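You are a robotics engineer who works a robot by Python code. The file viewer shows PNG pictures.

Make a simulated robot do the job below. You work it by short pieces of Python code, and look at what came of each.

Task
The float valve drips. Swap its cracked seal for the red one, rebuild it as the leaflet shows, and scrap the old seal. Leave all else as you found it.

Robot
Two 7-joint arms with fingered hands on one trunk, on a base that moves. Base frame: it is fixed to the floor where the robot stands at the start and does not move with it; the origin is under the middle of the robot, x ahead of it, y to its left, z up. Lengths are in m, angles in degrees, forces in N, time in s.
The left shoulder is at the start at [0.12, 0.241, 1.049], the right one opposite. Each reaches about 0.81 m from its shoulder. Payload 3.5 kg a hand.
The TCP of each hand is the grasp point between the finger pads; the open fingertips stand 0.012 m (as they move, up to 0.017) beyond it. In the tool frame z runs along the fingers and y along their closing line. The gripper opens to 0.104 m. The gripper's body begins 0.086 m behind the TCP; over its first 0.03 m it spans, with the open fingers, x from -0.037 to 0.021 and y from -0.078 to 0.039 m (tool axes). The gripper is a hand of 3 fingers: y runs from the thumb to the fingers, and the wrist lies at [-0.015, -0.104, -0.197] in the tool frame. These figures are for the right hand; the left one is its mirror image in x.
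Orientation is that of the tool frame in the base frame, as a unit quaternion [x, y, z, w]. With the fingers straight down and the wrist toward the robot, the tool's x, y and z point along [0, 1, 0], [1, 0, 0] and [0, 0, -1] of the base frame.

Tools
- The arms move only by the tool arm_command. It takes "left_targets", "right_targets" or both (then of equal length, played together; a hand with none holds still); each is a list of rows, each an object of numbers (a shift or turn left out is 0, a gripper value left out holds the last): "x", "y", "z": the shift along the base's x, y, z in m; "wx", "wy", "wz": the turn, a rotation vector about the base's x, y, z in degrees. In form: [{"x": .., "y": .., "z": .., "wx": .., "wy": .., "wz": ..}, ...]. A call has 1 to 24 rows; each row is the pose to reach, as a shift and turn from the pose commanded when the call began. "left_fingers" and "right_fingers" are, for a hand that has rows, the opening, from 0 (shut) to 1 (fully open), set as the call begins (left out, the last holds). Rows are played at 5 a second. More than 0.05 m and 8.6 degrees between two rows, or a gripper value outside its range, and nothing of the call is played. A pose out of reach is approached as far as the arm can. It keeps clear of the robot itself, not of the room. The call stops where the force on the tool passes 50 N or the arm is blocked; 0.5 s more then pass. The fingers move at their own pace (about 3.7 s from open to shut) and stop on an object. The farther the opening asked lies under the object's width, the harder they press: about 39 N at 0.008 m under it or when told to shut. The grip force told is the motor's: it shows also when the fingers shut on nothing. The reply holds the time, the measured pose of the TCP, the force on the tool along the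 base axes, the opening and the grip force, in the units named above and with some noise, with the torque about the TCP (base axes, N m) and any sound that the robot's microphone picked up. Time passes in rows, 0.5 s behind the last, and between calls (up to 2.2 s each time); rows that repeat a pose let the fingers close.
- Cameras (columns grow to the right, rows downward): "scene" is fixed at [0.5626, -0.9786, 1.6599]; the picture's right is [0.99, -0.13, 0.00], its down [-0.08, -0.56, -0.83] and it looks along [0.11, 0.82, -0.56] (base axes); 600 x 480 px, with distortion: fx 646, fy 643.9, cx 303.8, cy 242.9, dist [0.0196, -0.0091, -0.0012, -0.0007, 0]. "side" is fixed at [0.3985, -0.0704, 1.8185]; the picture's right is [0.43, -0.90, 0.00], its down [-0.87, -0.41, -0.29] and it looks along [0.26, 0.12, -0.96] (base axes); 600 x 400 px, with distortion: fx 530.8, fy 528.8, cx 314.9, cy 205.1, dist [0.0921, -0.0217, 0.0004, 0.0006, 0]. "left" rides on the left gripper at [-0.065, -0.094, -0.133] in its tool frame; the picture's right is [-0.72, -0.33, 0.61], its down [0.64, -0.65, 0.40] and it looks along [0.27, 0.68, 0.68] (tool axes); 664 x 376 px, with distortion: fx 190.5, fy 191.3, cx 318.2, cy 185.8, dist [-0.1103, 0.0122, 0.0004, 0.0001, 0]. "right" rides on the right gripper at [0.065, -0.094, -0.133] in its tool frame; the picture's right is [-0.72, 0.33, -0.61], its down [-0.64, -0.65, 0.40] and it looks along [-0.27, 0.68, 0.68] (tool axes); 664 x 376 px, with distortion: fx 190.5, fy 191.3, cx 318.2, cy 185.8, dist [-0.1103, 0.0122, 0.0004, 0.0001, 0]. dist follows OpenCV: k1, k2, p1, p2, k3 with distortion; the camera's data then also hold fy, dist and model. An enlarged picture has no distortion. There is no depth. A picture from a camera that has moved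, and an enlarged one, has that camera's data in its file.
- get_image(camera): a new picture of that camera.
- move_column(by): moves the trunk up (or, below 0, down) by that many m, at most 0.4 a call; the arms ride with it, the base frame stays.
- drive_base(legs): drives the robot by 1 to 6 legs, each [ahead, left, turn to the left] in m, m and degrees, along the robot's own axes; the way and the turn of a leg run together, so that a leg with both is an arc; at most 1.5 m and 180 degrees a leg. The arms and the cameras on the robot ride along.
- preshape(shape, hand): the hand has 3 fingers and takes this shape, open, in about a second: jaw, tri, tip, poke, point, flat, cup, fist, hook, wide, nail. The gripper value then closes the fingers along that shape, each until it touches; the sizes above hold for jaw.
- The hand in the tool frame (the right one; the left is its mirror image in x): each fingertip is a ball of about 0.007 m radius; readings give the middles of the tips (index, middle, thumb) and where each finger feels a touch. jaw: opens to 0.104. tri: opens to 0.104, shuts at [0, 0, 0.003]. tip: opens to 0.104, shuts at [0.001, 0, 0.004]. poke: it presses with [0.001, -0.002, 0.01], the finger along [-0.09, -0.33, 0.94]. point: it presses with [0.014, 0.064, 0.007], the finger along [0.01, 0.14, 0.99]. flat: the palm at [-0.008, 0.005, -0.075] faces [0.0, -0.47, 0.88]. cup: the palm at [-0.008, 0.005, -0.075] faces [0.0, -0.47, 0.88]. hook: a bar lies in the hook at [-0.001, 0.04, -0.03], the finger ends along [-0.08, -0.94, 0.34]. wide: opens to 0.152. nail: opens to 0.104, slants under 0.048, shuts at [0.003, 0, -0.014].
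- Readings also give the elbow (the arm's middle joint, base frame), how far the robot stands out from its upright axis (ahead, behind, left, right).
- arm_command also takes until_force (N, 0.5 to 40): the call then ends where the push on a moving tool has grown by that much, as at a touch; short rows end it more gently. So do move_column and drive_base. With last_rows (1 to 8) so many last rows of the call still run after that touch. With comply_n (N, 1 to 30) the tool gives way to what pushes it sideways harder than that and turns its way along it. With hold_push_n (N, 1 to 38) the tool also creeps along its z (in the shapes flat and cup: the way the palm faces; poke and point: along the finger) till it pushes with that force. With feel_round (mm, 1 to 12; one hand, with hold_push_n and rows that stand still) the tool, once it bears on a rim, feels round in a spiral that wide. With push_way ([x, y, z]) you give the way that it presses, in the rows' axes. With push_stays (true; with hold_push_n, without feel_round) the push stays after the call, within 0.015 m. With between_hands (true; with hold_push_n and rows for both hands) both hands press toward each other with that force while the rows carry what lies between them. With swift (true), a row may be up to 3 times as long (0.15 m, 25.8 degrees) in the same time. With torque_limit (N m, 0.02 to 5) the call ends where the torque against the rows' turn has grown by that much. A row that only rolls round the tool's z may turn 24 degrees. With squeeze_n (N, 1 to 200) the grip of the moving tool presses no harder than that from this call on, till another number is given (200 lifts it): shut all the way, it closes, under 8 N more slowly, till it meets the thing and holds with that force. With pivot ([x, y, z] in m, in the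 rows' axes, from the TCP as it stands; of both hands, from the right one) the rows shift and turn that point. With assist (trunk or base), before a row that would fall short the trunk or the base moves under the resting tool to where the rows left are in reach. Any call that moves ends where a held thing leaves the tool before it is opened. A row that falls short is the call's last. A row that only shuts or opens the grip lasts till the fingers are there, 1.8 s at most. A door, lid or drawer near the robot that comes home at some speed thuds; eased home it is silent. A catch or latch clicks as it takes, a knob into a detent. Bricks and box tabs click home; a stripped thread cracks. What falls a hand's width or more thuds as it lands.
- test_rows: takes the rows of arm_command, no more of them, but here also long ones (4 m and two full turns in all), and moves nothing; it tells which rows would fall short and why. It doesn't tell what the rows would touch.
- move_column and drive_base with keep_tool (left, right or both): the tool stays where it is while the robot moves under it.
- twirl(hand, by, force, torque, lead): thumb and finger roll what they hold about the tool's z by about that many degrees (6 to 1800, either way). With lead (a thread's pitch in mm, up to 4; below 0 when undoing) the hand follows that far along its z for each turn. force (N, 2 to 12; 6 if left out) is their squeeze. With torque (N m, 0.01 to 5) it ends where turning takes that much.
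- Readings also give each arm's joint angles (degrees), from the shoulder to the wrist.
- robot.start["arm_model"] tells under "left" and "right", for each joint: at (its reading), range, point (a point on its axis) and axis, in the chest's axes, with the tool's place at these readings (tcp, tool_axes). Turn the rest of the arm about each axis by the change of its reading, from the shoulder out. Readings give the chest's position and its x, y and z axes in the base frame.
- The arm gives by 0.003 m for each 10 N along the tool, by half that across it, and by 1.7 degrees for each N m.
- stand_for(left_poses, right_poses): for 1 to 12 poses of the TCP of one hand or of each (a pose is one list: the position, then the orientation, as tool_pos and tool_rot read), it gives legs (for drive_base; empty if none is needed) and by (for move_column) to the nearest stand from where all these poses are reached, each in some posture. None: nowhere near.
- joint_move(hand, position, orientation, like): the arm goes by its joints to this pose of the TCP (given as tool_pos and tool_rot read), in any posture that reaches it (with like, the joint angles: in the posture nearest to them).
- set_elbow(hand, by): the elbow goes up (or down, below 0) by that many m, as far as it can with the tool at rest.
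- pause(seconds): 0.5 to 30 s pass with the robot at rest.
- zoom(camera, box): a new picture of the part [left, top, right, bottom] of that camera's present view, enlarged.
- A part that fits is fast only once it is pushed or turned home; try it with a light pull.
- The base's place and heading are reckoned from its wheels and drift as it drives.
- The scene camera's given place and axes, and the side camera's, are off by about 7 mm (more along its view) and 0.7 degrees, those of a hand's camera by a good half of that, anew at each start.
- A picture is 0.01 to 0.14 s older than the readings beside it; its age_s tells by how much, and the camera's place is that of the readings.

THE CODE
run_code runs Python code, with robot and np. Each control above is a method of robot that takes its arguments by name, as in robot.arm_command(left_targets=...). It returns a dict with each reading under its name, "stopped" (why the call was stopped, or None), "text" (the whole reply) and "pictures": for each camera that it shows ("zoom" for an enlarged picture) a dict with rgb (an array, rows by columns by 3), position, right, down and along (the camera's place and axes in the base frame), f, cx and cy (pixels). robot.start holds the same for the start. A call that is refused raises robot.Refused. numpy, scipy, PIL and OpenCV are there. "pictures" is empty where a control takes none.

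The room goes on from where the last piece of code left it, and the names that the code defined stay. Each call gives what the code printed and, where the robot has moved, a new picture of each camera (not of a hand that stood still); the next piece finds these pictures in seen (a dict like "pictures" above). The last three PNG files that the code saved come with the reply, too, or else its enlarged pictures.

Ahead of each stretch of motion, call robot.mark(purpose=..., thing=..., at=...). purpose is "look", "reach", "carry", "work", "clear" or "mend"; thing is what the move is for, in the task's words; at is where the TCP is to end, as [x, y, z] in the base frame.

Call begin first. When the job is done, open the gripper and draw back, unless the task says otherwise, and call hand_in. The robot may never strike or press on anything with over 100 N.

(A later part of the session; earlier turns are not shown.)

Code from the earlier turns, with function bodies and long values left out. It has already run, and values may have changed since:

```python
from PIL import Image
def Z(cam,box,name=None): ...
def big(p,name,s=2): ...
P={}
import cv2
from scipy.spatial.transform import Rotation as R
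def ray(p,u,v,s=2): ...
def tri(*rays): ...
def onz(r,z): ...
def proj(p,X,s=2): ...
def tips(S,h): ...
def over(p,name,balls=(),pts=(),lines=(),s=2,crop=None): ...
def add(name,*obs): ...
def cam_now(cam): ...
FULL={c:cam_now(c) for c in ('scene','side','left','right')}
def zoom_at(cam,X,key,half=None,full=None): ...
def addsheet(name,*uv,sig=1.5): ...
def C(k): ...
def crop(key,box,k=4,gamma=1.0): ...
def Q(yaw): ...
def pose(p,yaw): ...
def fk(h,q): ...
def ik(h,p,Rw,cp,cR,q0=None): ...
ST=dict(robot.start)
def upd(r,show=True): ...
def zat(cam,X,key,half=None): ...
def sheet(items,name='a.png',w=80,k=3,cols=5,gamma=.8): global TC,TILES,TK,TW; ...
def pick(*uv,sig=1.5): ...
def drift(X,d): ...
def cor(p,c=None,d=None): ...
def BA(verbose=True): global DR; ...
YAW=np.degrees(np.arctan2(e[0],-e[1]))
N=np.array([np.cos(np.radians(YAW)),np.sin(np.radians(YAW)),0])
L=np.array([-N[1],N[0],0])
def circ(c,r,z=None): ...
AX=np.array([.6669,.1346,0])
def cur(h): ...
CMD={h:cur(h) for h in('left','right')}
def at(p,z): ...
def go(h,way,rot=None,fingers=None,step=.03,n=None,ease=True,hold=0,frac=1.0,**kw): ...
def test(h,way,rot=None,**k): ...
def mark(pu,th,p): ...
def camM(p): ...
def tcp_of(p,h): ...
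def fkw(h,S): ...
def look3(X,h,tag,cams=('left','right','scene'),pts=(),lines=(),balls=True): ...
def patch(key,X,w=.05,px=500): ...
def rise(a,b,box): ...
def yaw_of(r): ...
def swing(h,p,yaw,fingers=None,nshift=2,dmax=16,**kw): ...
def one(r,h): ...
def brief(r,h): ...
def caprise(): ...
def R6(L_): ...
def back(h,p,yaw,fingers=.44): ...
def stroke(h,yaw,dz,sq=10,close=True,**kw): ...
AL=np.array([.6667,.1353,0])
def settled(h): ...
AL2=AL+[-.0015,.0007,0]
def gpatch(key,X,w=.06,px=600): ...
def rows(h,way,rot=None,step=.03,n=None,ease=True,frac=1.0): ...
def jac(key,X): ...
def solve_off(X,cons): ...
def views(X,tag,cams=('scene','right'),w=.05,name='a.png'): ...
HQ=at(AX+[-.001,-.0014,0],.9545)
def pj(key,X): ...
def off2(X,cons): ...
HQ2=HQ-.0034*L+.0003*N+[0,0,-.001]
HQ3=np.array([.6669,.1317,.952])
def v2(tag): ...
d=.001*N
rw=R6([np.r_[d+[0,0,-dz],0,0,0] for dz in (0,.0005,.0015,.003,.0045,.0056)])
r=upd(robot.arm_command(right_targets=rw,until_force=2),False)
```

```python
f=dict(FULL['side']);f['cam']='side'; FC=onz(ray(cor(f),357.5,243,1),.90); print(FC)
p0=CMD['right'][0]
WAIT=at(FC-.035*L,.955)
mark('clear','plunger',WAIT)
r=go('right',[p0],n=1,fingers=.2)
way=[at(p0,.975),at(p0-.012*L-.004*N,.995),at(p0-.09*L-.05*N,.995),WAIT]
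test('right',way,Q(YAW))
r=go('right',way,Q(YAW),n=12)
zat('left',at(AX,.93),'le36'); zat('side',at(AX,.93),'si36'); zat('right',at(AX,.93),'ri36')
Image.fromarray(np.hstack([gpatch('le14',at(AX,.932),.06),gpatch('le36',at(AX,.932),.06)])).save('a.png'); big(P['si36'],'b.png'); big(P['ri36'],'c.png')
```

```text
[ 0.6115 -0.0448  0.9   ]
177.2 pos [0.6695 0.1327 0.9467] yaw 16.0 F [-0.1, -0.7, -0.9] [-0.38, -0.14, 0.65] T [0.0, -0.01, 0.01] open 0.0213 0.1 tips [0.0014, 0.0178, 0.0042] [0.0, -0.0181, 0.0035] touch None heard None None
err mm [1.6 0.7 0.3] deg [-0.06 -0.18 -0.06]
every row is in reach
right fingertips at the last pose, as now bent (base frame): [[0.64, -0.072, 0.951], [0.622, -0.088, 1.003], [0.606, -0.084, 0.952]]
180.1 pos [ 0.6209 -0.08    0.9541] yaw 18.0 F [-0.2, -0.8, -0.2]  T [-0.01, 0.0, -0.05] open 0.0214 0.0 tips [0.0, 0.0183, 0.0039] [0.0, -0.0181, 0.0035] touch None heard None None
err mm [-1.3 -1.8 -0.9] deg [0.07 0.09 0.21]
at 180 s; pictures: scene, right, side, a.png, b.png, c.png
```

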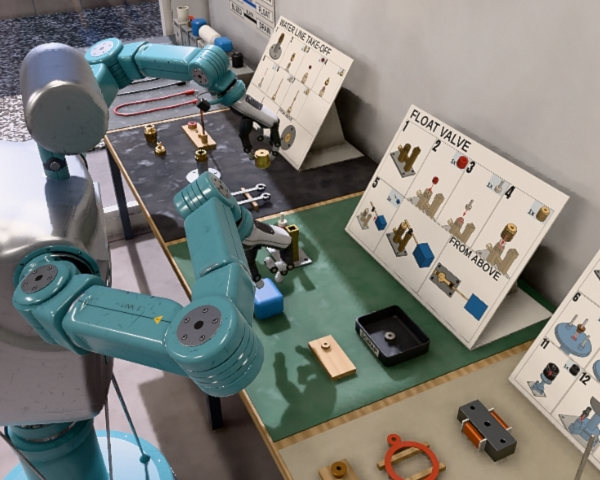

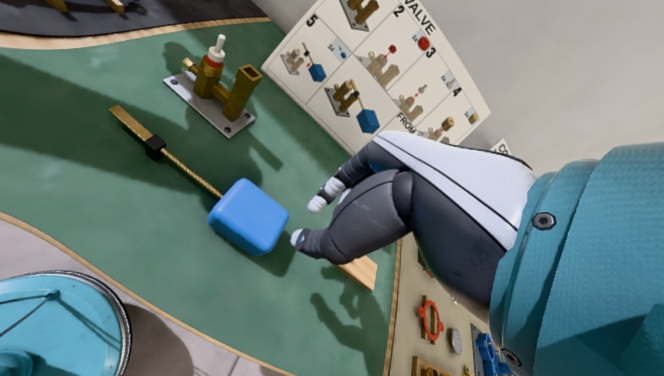

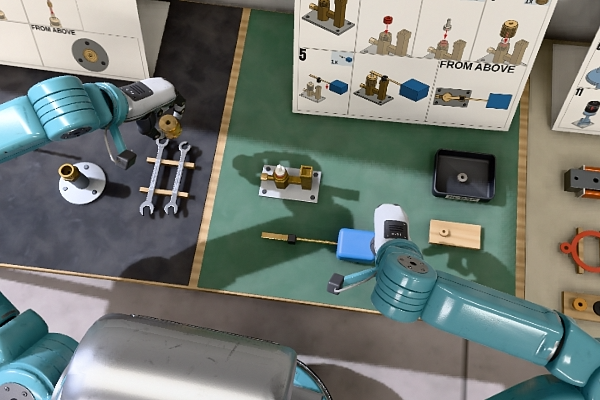

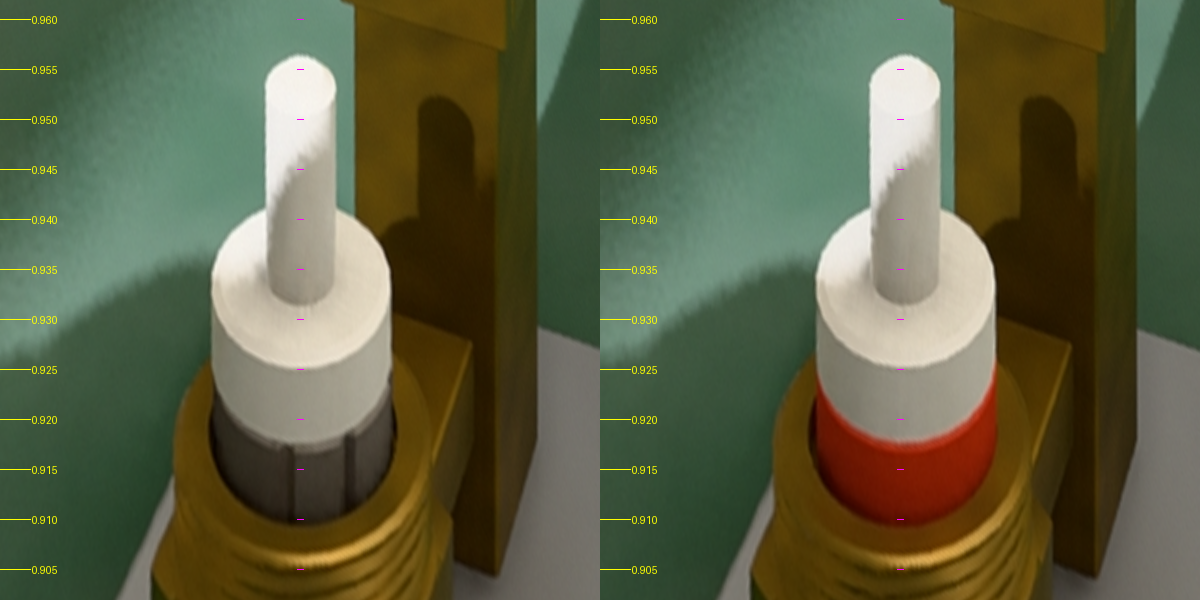

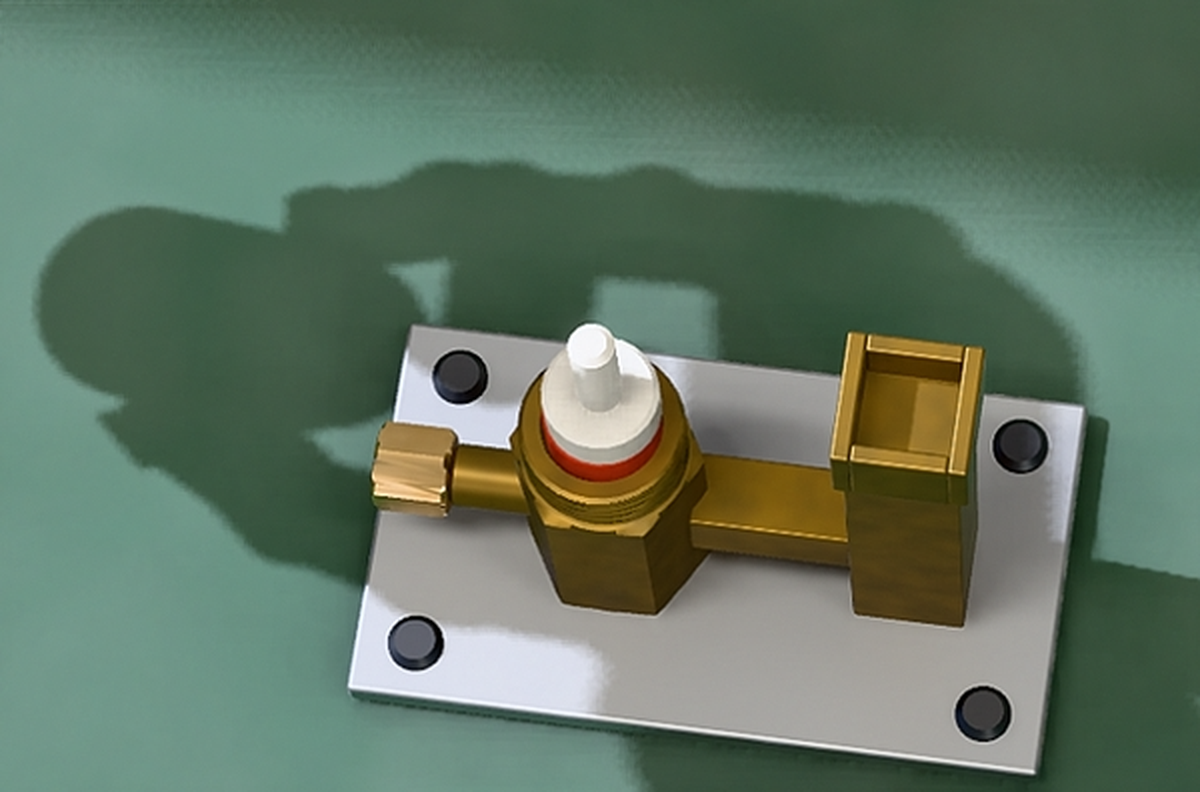

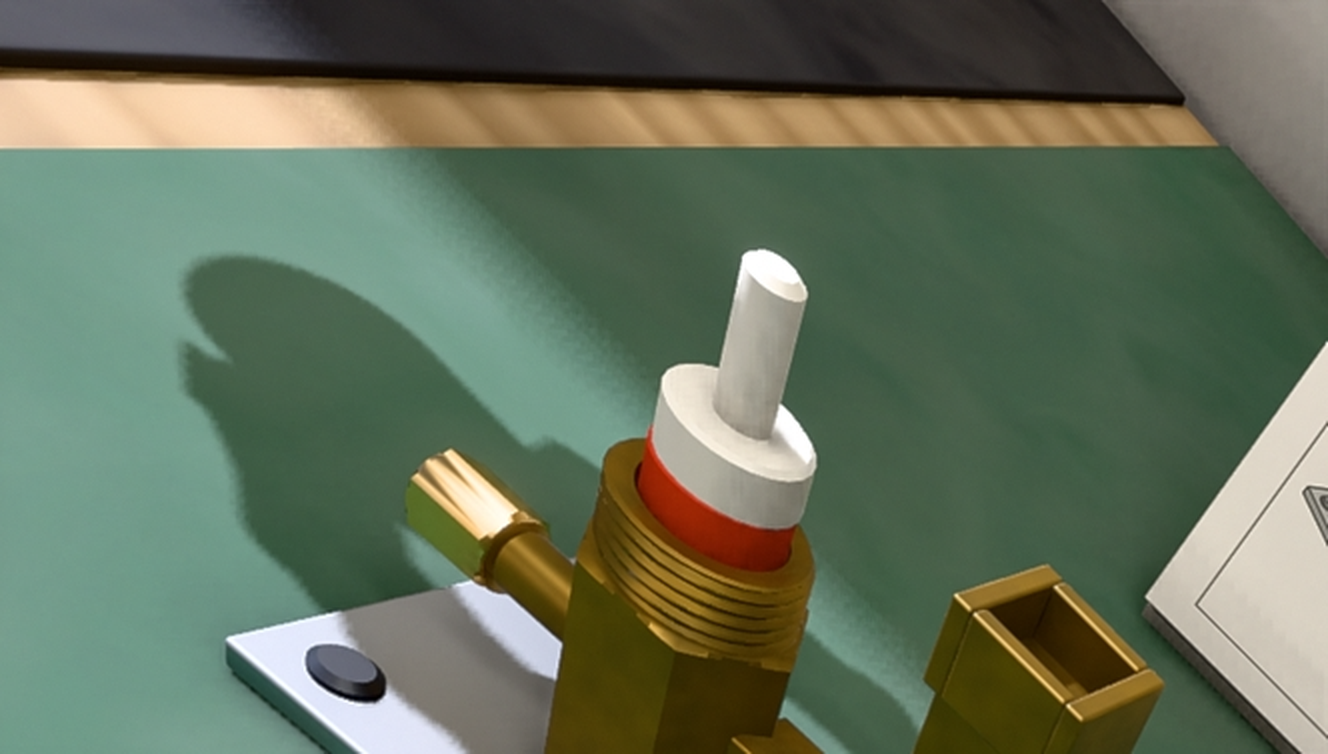

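```python
a,b=settled('left')
zat('left',a,'lec',70); zat('side',a,'sic'); zat('scene',a,'scc')
def same_view(k_ref,k_new):
    p,q=P[k_ref],P[k_new]; s=q['f']/p['f']; H,W=p['rgb'].shape[:2]
    M=np.array([[s,0,q['cx']-s*p['cx']],[0,s,q['cy']-s*p['cy']]]); return cv2.warpAffine(q['rgb'],M,(W,H),flags=cv2.WARP_INVERSE_MAP|cv2.INTER_CUBIC)
im=np.hstack([P['le13']['rgb'][40:340,160:460],same_view('le13','lec')[40:340,160:460]]); Image.fromarray(im).resize((1200,600),Image.LANCZOS).save('a.png')
Image.fromarray(np.hstack([gpatch('scc',a-[0,0,.01],.07),gpatch('sic',a-[0,0,.01],.14)])).save('b.png')
```

```text
left settled [0.6445 0.3314 0.9834] yaw -12.1 z [ 0.0019 -0.0055 -1.    ] CMD [0.6455 0.3325 0.985 ]
at 180 s; pictures: a.png, b.png
```

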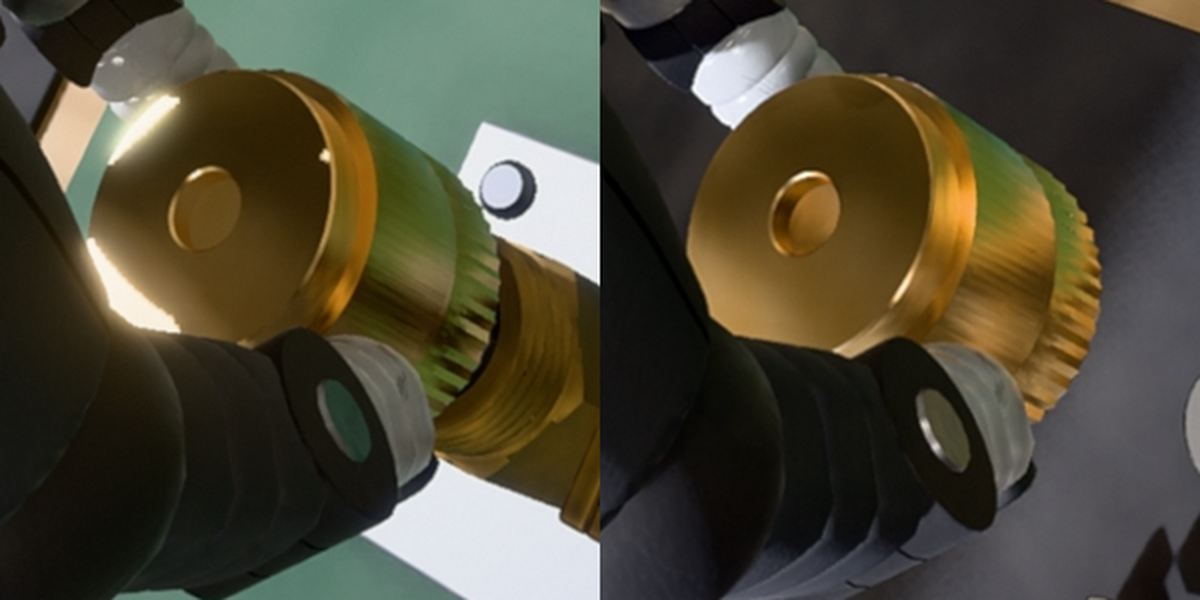

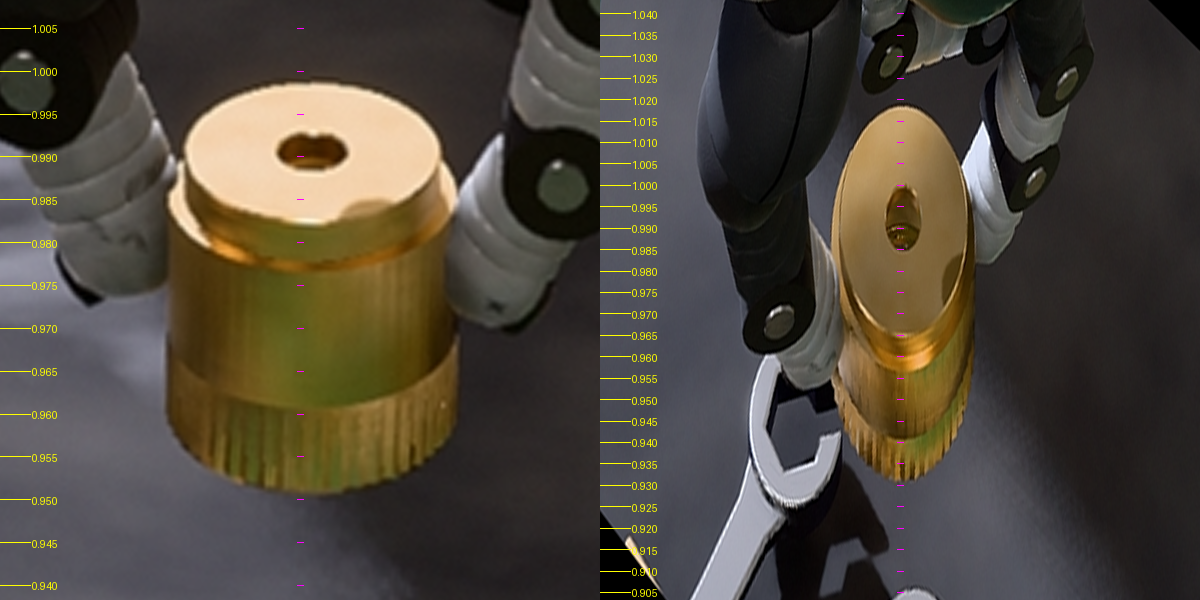

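```python
HC=at(AL2+[.0002,-.0002,0],.9555)
mark('carry','cap',at(HC,.939))
p0,r0=CMD['left']
way=[at(AX+.07*L+.012*N,1.002),at(HC+.004*L,.997),at(HC,.98),HC]
rw=rows('left',way,None,n=22); dy=YAW+58-yaw_of(r0)
w=np.r_[.3,.7,np.ones(11),.7,.3,np.zeros(7)]
for q,a in zip(rw,np.cumsum(w)/w.sum()): q['wz']=float(dy*a)
t=robot.test_rows(left_targets=rw)['text']; print(t,[np.round(p0+[q['x'],q['y'],q['z']],3) for q in rw[-9:]]); assert 'every row' in t
r=upd(robot.arm_command(left_targets=rw),False); brief(r,'left'); CMD['left']=(HC,Q(YAW+58))
settled('left')
views(at(AX,.938),'37',cams=('left','right'),w=.075); zat('scene',at(AX,.94),'sc37'); Image.fromarray(gpatch('sc37',at(AX,.938),.075)).save('b.png')
```

```text
every row is in reach
left fingertips at the last pose, as now bent (base frame): [[0.67, 0.154, 0.951], [0.657, 0.134, 1.014], [0.661, 0.112, 0.952]] [array([0.661, 0.164, 1.001]), array([0.663, 0.15 , 0.999]), array([0.664, 0.141, 0.998]), array([0.665, 0.137, 0.991]), array([0.665, 0.136, 0.978]), array([0.665, 0.136, 0.97 ]), array([0.665, 0.136, 0.963]), array([0.665, 0.136, 0.958]), array([0.665, 0.136, 0.956])]
184.7 pos [0.6646 0.134  0.9551] yaw 75.5 F [-0.5, -0.3, -2.1]  T [-0.02, 0.0, 0.01] open 0.0307 9.5 tips [-0.0001, 0.02, 0.0041] [0.0005, -0.0225, 0.0016] touch [[-0.0004, 0.0156, 0.0034], None, [0.0003, -0.0169, 0.0012]] heard None None
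left settled [0.6652 0.133  0.9564] yaw 75.3 z [ 0.0012  0.0009 -1.    ] CMD [0.6654 0.1358 0.9555]
at 185 s; pictures: scene, left, side, a.png, b.png
```

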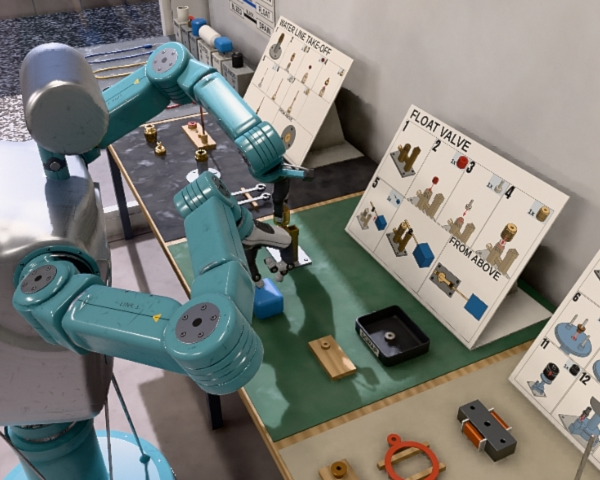

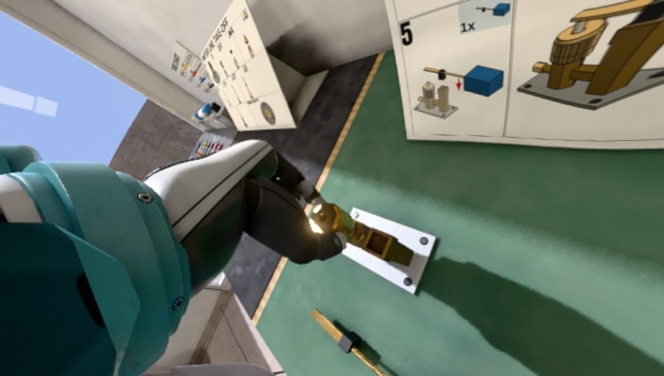

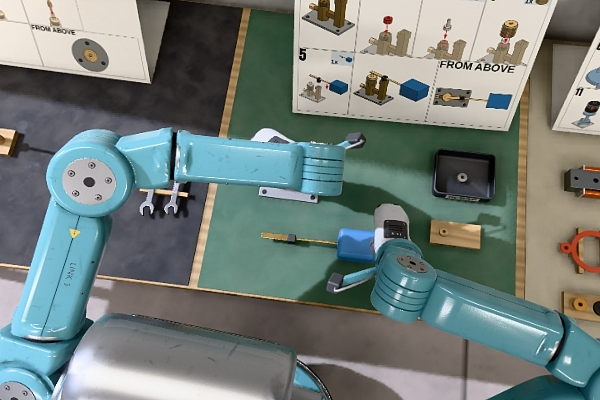

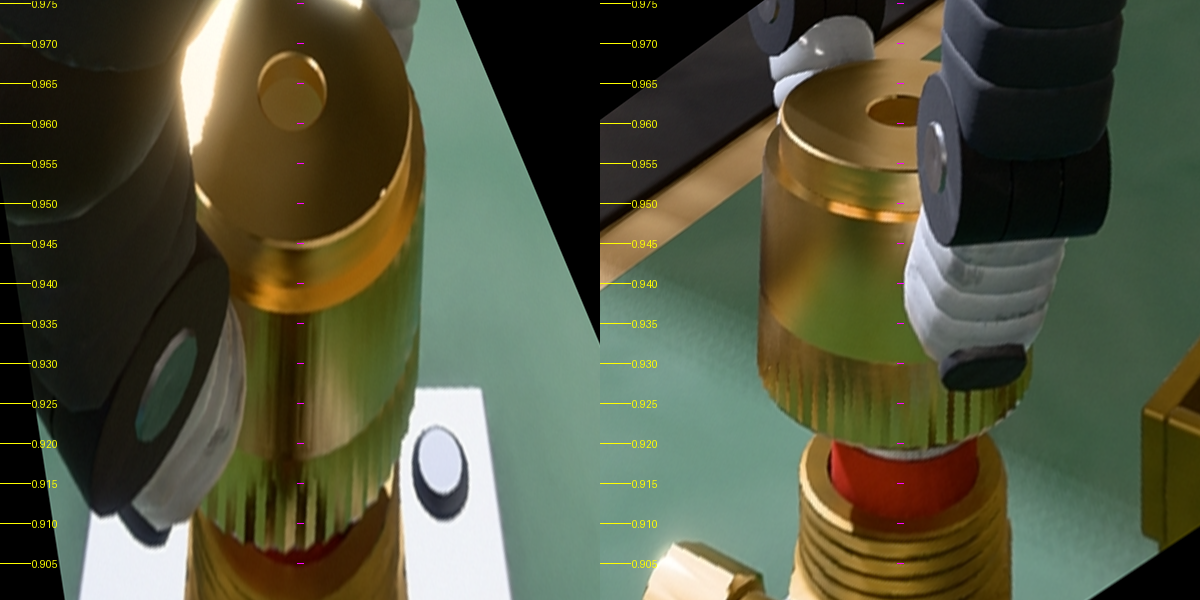

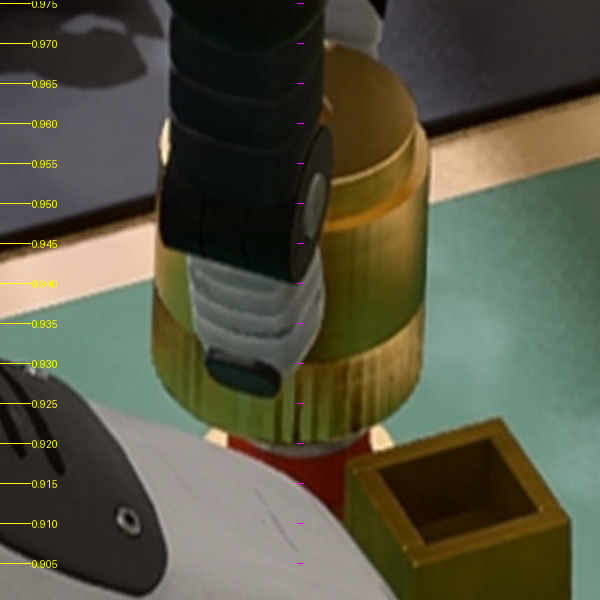

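```python
RC=R.from_rotvec([0,-2,0],degrees=True)*Q(YAW+58)
HC2=HC+[.0004,-.0006,-.003]
r=go('left',[HC2],RC,n=4,hold=1)
settled('left')
def v3(tag,z=.935):
    views(at(AX,z),tag,cams=('left','right'),w=.075); zat('scene',at(AX,.94),'sc'+tag); Image.fromarray(gpatch('sc'+tag,at(AX,z),.075)).save('b.png')
v3('38')
```

```text
185.8 pos [0.6661 0.1343 0.9516] yaw 75.9 F [0.6, -0.3, -0.9]  T [0.0, -0.01, 0.0] open 0.0307 10.2 tips [-0.0001, 0.02, 0.0041] [0.0005, -0.0225, 0.0016] touch [[-0.0003, 0.0165, 0.0044], None, [0.0003, -0.0172, 0.0022]] heard None None
err mm [ 0.3 -0.9 -0.9] deg [-0.24  0.07  0.09]
left settled [0.666  0.1341 0.952 ] yaw 75.8 z [ 0.0367 -0.0037 -0.9993] CMD [0.6658 0.1352 0.9525]
at 186 s; pictures: scene, left, side, a.png, b.png
```

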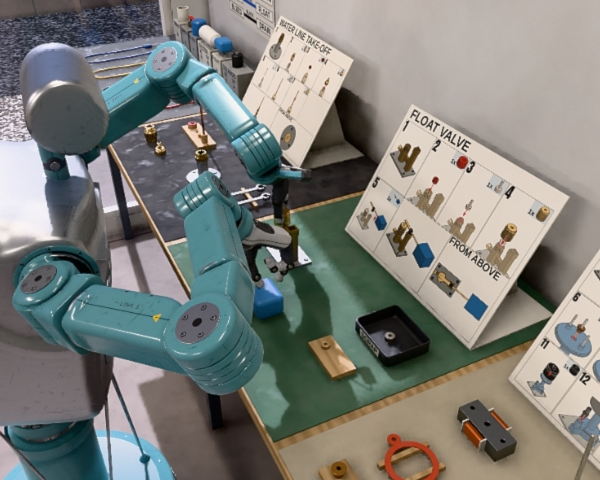

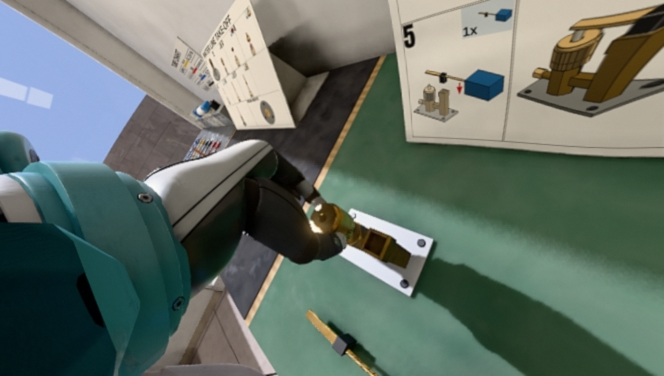

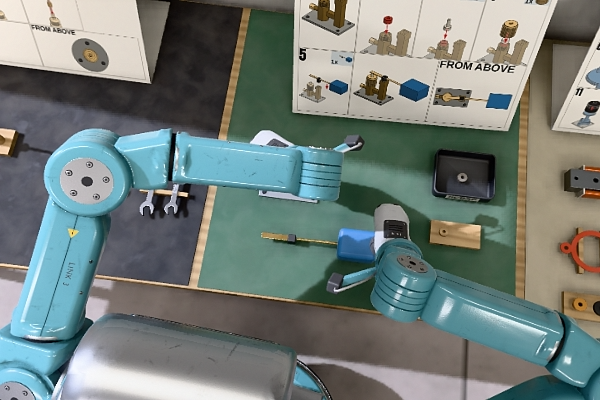

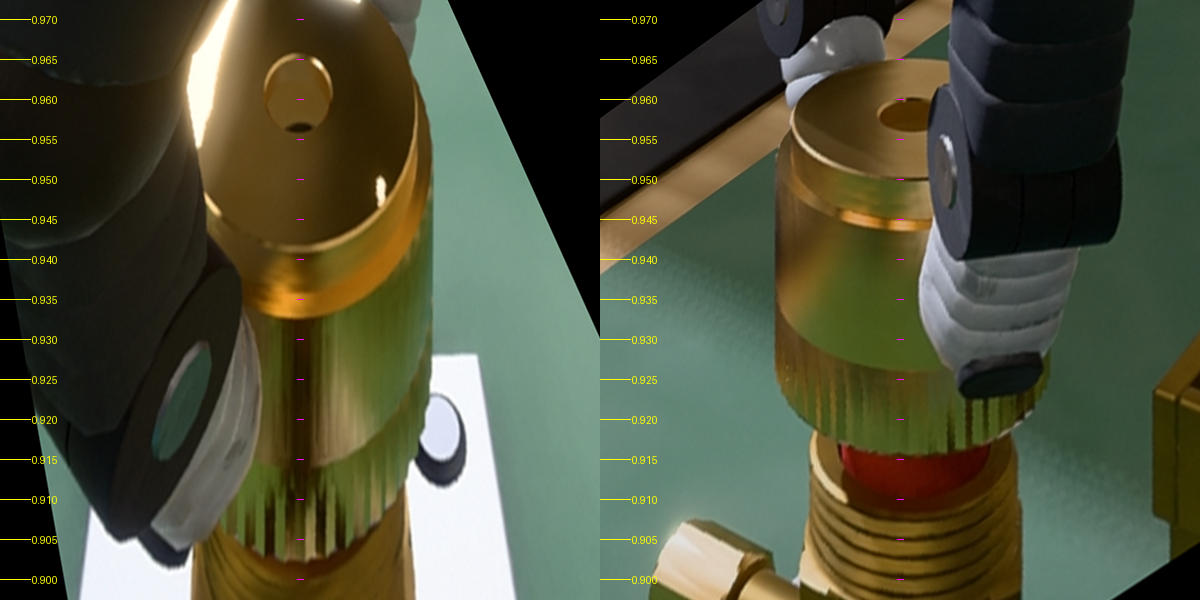

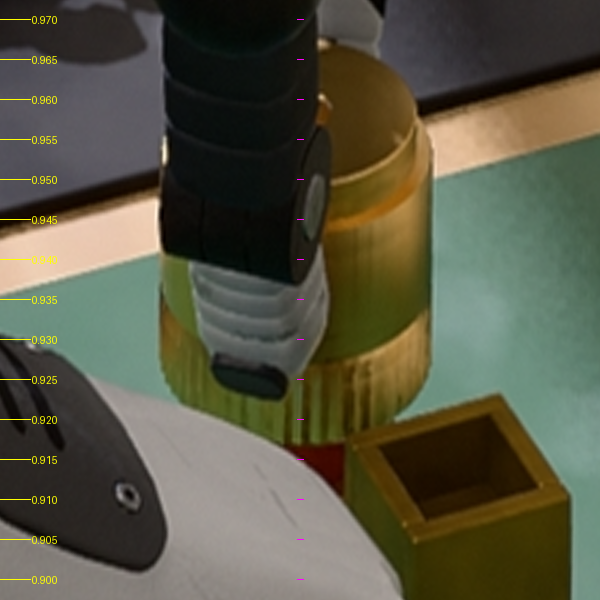

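```python
HC3=HC2+[.0004,0,0]
r=go('left',[HC3+[0,0,-.001],at(HC3,.9372)],n=9,ease=False,until_force=3)
CMD['left']=(at(HC3,CMD['left'][0][2]+(.0007 if r['stopped'] else 0)),RC)
settled('left'); v3('39',.93)
```

```text
188.3 pos [0.6662 0.134  0.9383] yaw 76.0 F [-1.3, 0.2, -1.9]  T [0.04, 0.02, -0.01] open 0.0306 9.8 tips [-0.0001, 0.02, 0.0041] [0.0011, -0.0228, 0.0023] touch [[-0.0003, 0.0163, 0.0046], None, [0.001, -0.0171, 0.0014]] heard None stopped in row 9 (left hand): the force on the tool changed by as much as was asked; the commanded pose now lies on the row's line, as far along as the tool got
err mm [ 0.  -1.2  1.1] deg [-0.13  0.05  0.21]
left settled [0.6674 0.1345 0.9378] yaw 75.8 z [ 0.0358 -0.0029 -0.9994] CMD [0.6662 0.1352 0.939 ]
at 188 s; pictures: scene, left, side, a.png, b.png
```

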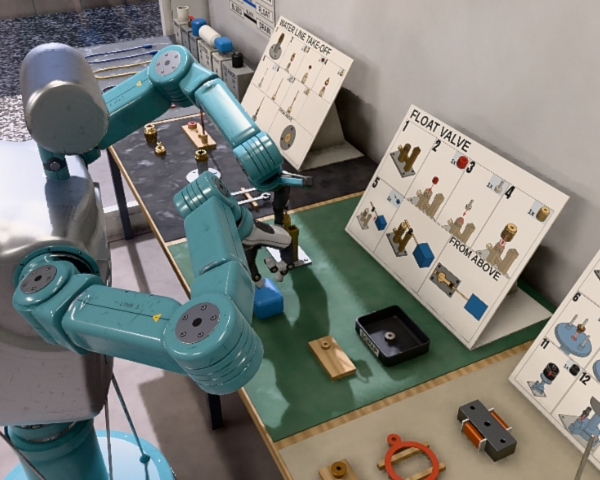

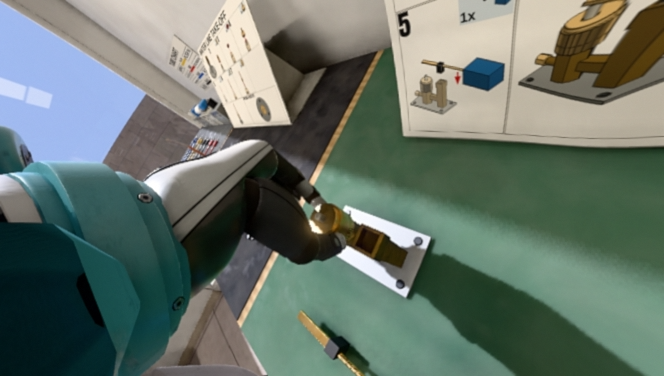

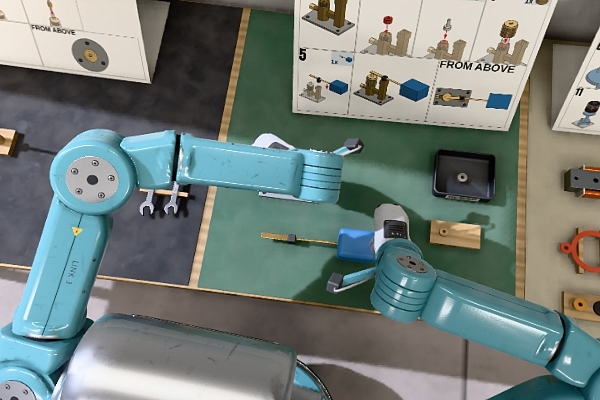

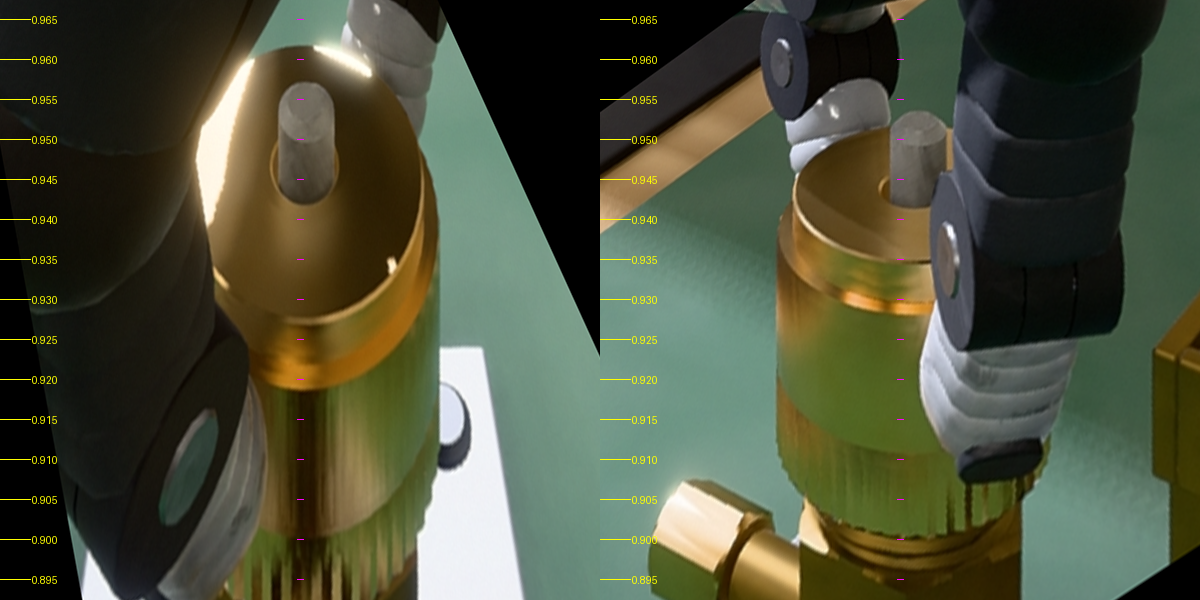

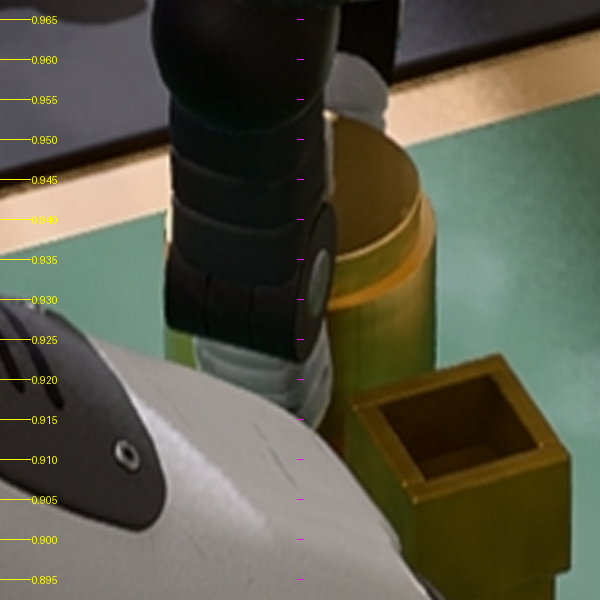

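```python
def Rz(a): return R.from_euler('z',a,degrees=True)
def back(h,p,yaw,fingers=.44):
    p0,r0=CMD[h]; y0=yaw_of(r0); dy=yaw-y0; d=np.array(p)-p0; fix=(Q(y0)*r0.inv()).as_rotvec()
    w=np.array([4,8,13,16,17,17,16,13,8,4.]); a=np.cumsum(w)/w.sum()*dy
    rw=[np.zeros(6)]+[np.r_[d*min(1,(i+1)/2),(Rz(b)*R.from_rotvec(fix*min(1,(i+1)/2))).as_rotvec(degrees=True)] for i,b in enumerate(a)]
    r=upd(robot.arm_command(**{h+'_targets':R6(rw),h+'_fingers':fingers}),False); one(r,h); assert not r['stopped']; CMD[h]=(np.array(p,float),Q(yaw)); return r
p0,r0=CMD['left']; w=np.ones(15); w[0]=w[-1]=.5; a=np.cumsum(w)/w.sum()
rw=[np.r_[0,0,-.0012-.0008*b,0,0,-116*b] for b in a]
mark('work','cap',at(AL,.933))
r=upd(robot.arm_command(left_targets=R6(rw),torque_limit=.25),False); brief(r,'left')
if not r['stopped']: CMD['left']=(p0+[0,0,-.002],Rz(-116)*r0)
settled('left'); print(caprise())
```

```text
191.6 pos [0.6664 0.1348 0.9373] yaw -40.4 F [0.3, 0.1, 1.6]  T [-0.01, 0.02, 0.04] open 0.0288 9.9 tips [-0.0001, 0.02, 0.0041] [-0.0003, -0.022, 0.0028] touch [[0.0007, 0.0161, 0.0036], None, [-0.0003, -0.0175, 0.003]] heard None None
left settled [0.666  0.1333 0.9373] yaw -40.6 z [-0.016  -0.0336 -0.9993] CMD [0.6662 0.1352 0.937 ]
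(np.float64(5.0), np.float32(0.87251395))
at 192 s; pictures: scene, left, side, c.png
```

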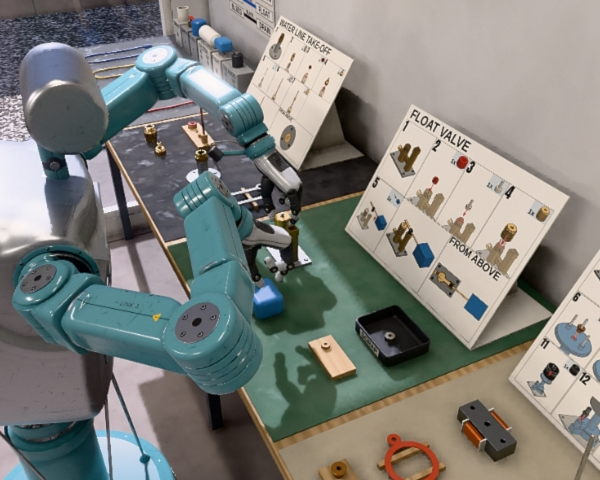

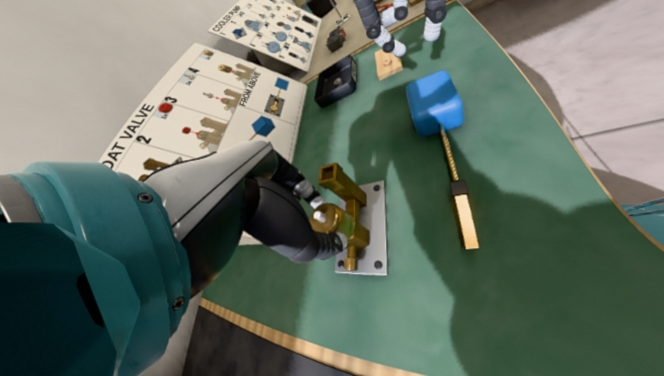

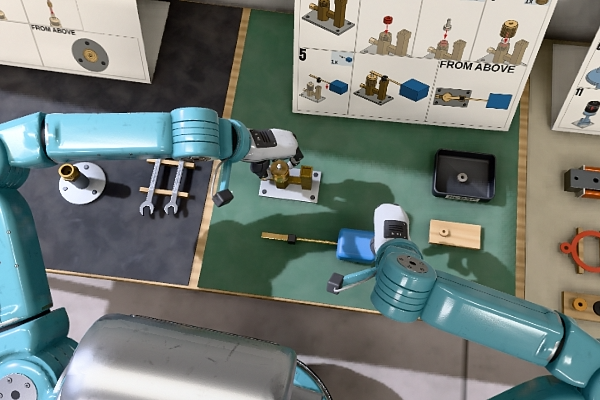

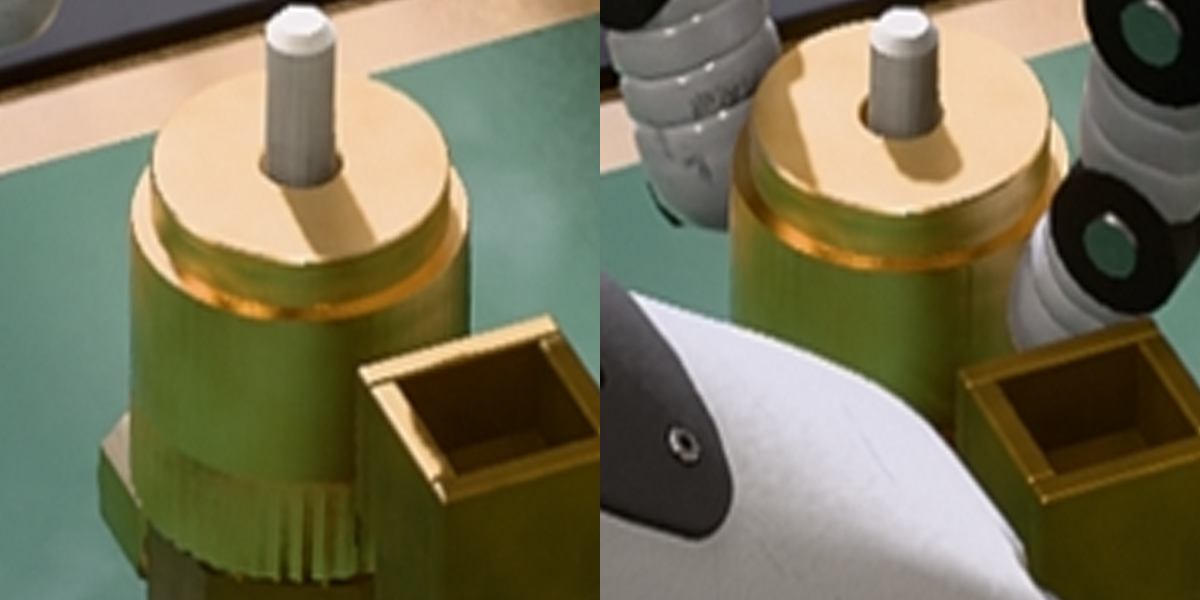

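```python
AL=np.array([.6663,.1353,0]); h_=5.0
for i in range(6):
    back('left',at(AL,.9328+h_/1000),YAW+58)
    r=stroke('left',YAW-58,-.0012,torque_limit=.25)
    h2,q=caprise(); print('rise',h2,q)
    ok=(not r['stopped']) and (not r.get('heard')) and h_-h2>.4 and q>.6
    h_=float(h2)
    if not ok or h_<.9: break
```

```text
195.1 pos [0.6669 0.1338 0.9363] yaw 75.9 F [0.3, 0.1, -0.9]  T [-0.02, -0.02, 0.0] open 0.0465 0.1 tips [-0.0004, 0.0296, 0.0044] [0.0001, -0.0309, 0.0037] touch None heard None None
200.0 pos [0.6673 0.1326 0.9351] yaw -40.4 F [-2.1, -2.0, 0.8]  T [-0.04, -0.03, 0.03] open 0.0308 10.2 tips [0.0, 0.0212, 0.0033] [-0.0003, -0.0221, 0.0028] touch [[-0.0012, 0.0159, 0.0029], None, [0.0009, -0.0173, 0.0034]] heard None None
rise 4.3 0.8706485
203.5 pos [0.6651 0.1338 0.9367] yaw 76.0 F [-0.3, -0.5, -0.4]  T [0.02, -0.01, 0.0] open 0.0461 0.1 tips [-0.0003, 0.0289, 0.0041] [-0.0004, -0.0311, 0.0029] touch None heard None None
208.0 pos [0.6656 0.134  0.9359] yaw -39.9 F [1.0, 0.2, 1.8]  T [0.02, 0.03, 0.04] open 0.0286 10.2 tips [-0.0002, 0.0209, 0.0041] [-0.0013, -0.0222, 0.0033] touch [[-0.0003, 0.0158, 0.0035], None, [-0.0007, -0.0166, 0.0031]] heard None None
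rise 3.7 0.89168894
211.6 pos [0.6649 0.1344 0.9361] yaw 75.9 F [1.1, -0.3, -0.1]  T [0.0, -0.02, -0.02] open 0.0451 0.0 tips [-0.0001, 0.03, 0.004] [-0.0002, -0.0307, 0.0036] touch None heard None None
216.3 pos [0.6648 0.1334 0.9342] yaw -40.1 F [-1.2, -0.6, 0.6]  T [-0.01, 0.0, 0.06] open 0.0255 10.4 tips [-0.0005, 0.0213, 0.0038] [0.0018, -0.0212, 0.0029] touch [[-0.0007, 0.0161, 0.0037], None, [0.0013, -0.0176, 0.0031]] heard None None
rise 3.0 0.9133829
220.0 pos [0.6665 0.1347 0.9358] yaw 75.8 F [0.4, -0.4, -0.3]  T [-0.02, -0.01, 0.03] open 0.0447 0.0 tips [0.0004, 0.0298, 0.0036] [-0.0004, -0.0306, 0.0028] touch None heard None None
224.6 pos [0.6677 0.1332 0.9341] yaw -40.2 F [2.5, -2.4, -0.1]  T [0.01, -0.02, 0.05] open 0.0256 10.4 tips [0.0005, 0.0204, 0.0039] [-0.0016, -0.0225, 0.0034] touch [[0.0012, 0.0159, 0.0037], None, [0.0, -0.0172, 0.0026]] heard None None
rise 2.3000000000000003 0.95779836
228.0 pos [0.6649 0.1344 0.9349] yaw 75.9 F [0.4, -0.6, 0.4]  T [0.03, 0.02, 0.01] open 0.0462 0.1 tips [-0.0005, 0.0299, 0.0048] [-0.0003, -0.0311, 0.0027] touch None heard None None
232.6 pos [0.6665 0.1331 0.9337] yaw -40.2 F [0.2, 1.0, 1.8]  T [0.01, 0.01, 0.02] open 0.0292 10.0 tips [-0.0001, 0.0208, 0.0035] [-0.0014, -0.0233, 0.0026] touch [[-0.0011, 0.0153, 0.0047], None, [0.0006, -0.0172, 0.0028]] heard None None
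rise 1.5 0.9767531
236.2 pos [0.667  0.1354 0.933 ] yaw 75.6 F [-0.3, 0.1, 0.1]  T [-0.02, 0.02, 0.03] open 0.045 0.0 tips [-0.0005, 0.0295, 0.0045] [0.0009, -0.0306, 0.0035] touch None heard None None
240.8 pos [0.6657 0.1351 0.9335] yaw -40.4 F [0.2, -2.5, 1.0]  T [-0.02, -0.02, -0.01] open 0.0287 10.2 tips [-0.0006, 0.0206, 0.004] [-0.001, -0.0224, 0.0038] touch [[-0.0003, 0.0173, 0.0041], None, [-0.0007, -0.0169, 0.0034]] heard None None
rise 0.7000000000000001 0.9867257
at 241 s; pictures: scene, left, side, c.png
```

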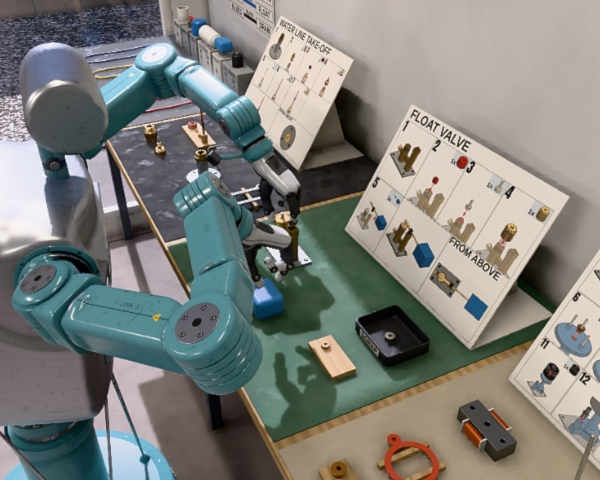

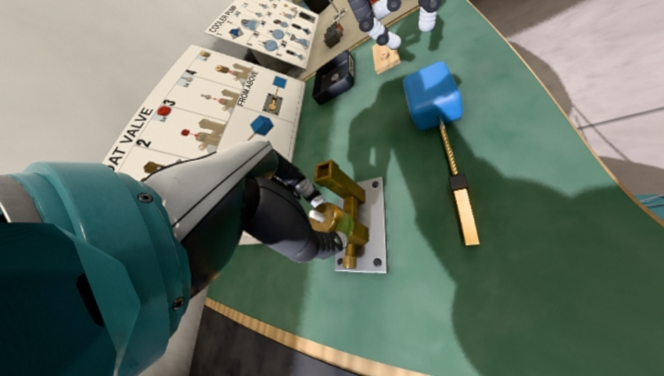

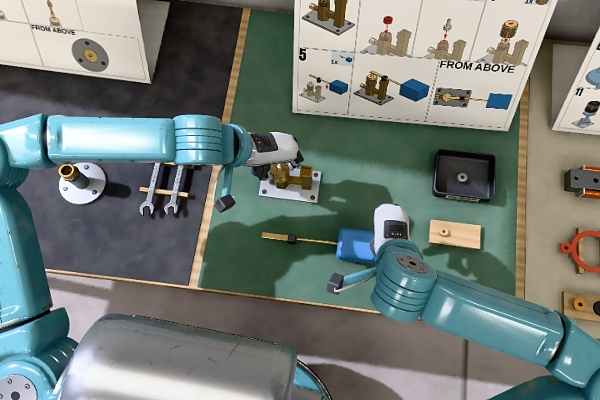

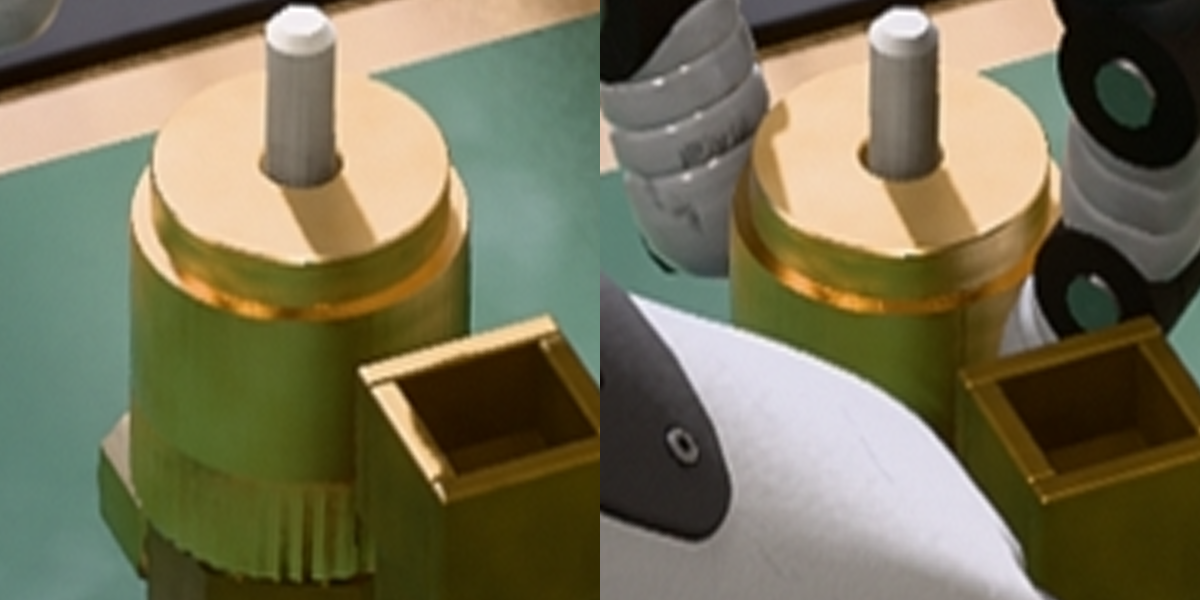

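```python
back('left',at(AL,.9332),YAW+58)
r=stroke('left',YAW-58,-.001,sq=12,torque_limit=.18)
def fine():
    zat('scene',at(AX,.93),'scx'); b=patch('scx',at(AX,.935),px=1000,w=.025); a=patch('sc9',at(AX,.935),px=1000,w=.025)
    a=cv2.cvtColor(a,cv2.COLOR_RGB2GRAY);b=cv2.cvtColor(b,cv2.COLOR_RGB2GRAY)
    m=cv2.matchTemplate(b[560:880,200:800],a[620:820,200:800],cv2.TM_CCOEFF_NORMED); return (60-m.argmax())*.025,m.max()
print(caprise(),fine())
```

```text
244.4 pos [0.6658 0.1353 0.9336] yaw 75.9 F [0.5, -0.1, -0.4]  T [0.03, -0.04, 0.01] open 0.0435 0.1 tips [0.0007, 0.0299, 0.0041] [0.0001, -0.0304, 0.0032] touch None heard None None
249.2 pos [0.6683 0.1343 0.9326] yaw -34.7 F [-0.5, -0.9, 0.0]  T [-0.02, -0.05, 0.2] open 0.0258 11.9 tips [-0.0003, 0.0192, 0.0049] [-0.0019, -0.0226, 0.0031] touch [[0.0006, 0.0149, 0.0039], None, [-0.0032, -0.0179, 0.003]] heard None stopped in row 17 (left hand): the torque grew by the amount asked; the commanded pose is now the measured one
(np.float64(0.2), np.float32(0.98283154)) (np.float64(0.17500000000000002), np.float32(0.9875024))
at 249 s; pictures: scene, left, side, c.png
```

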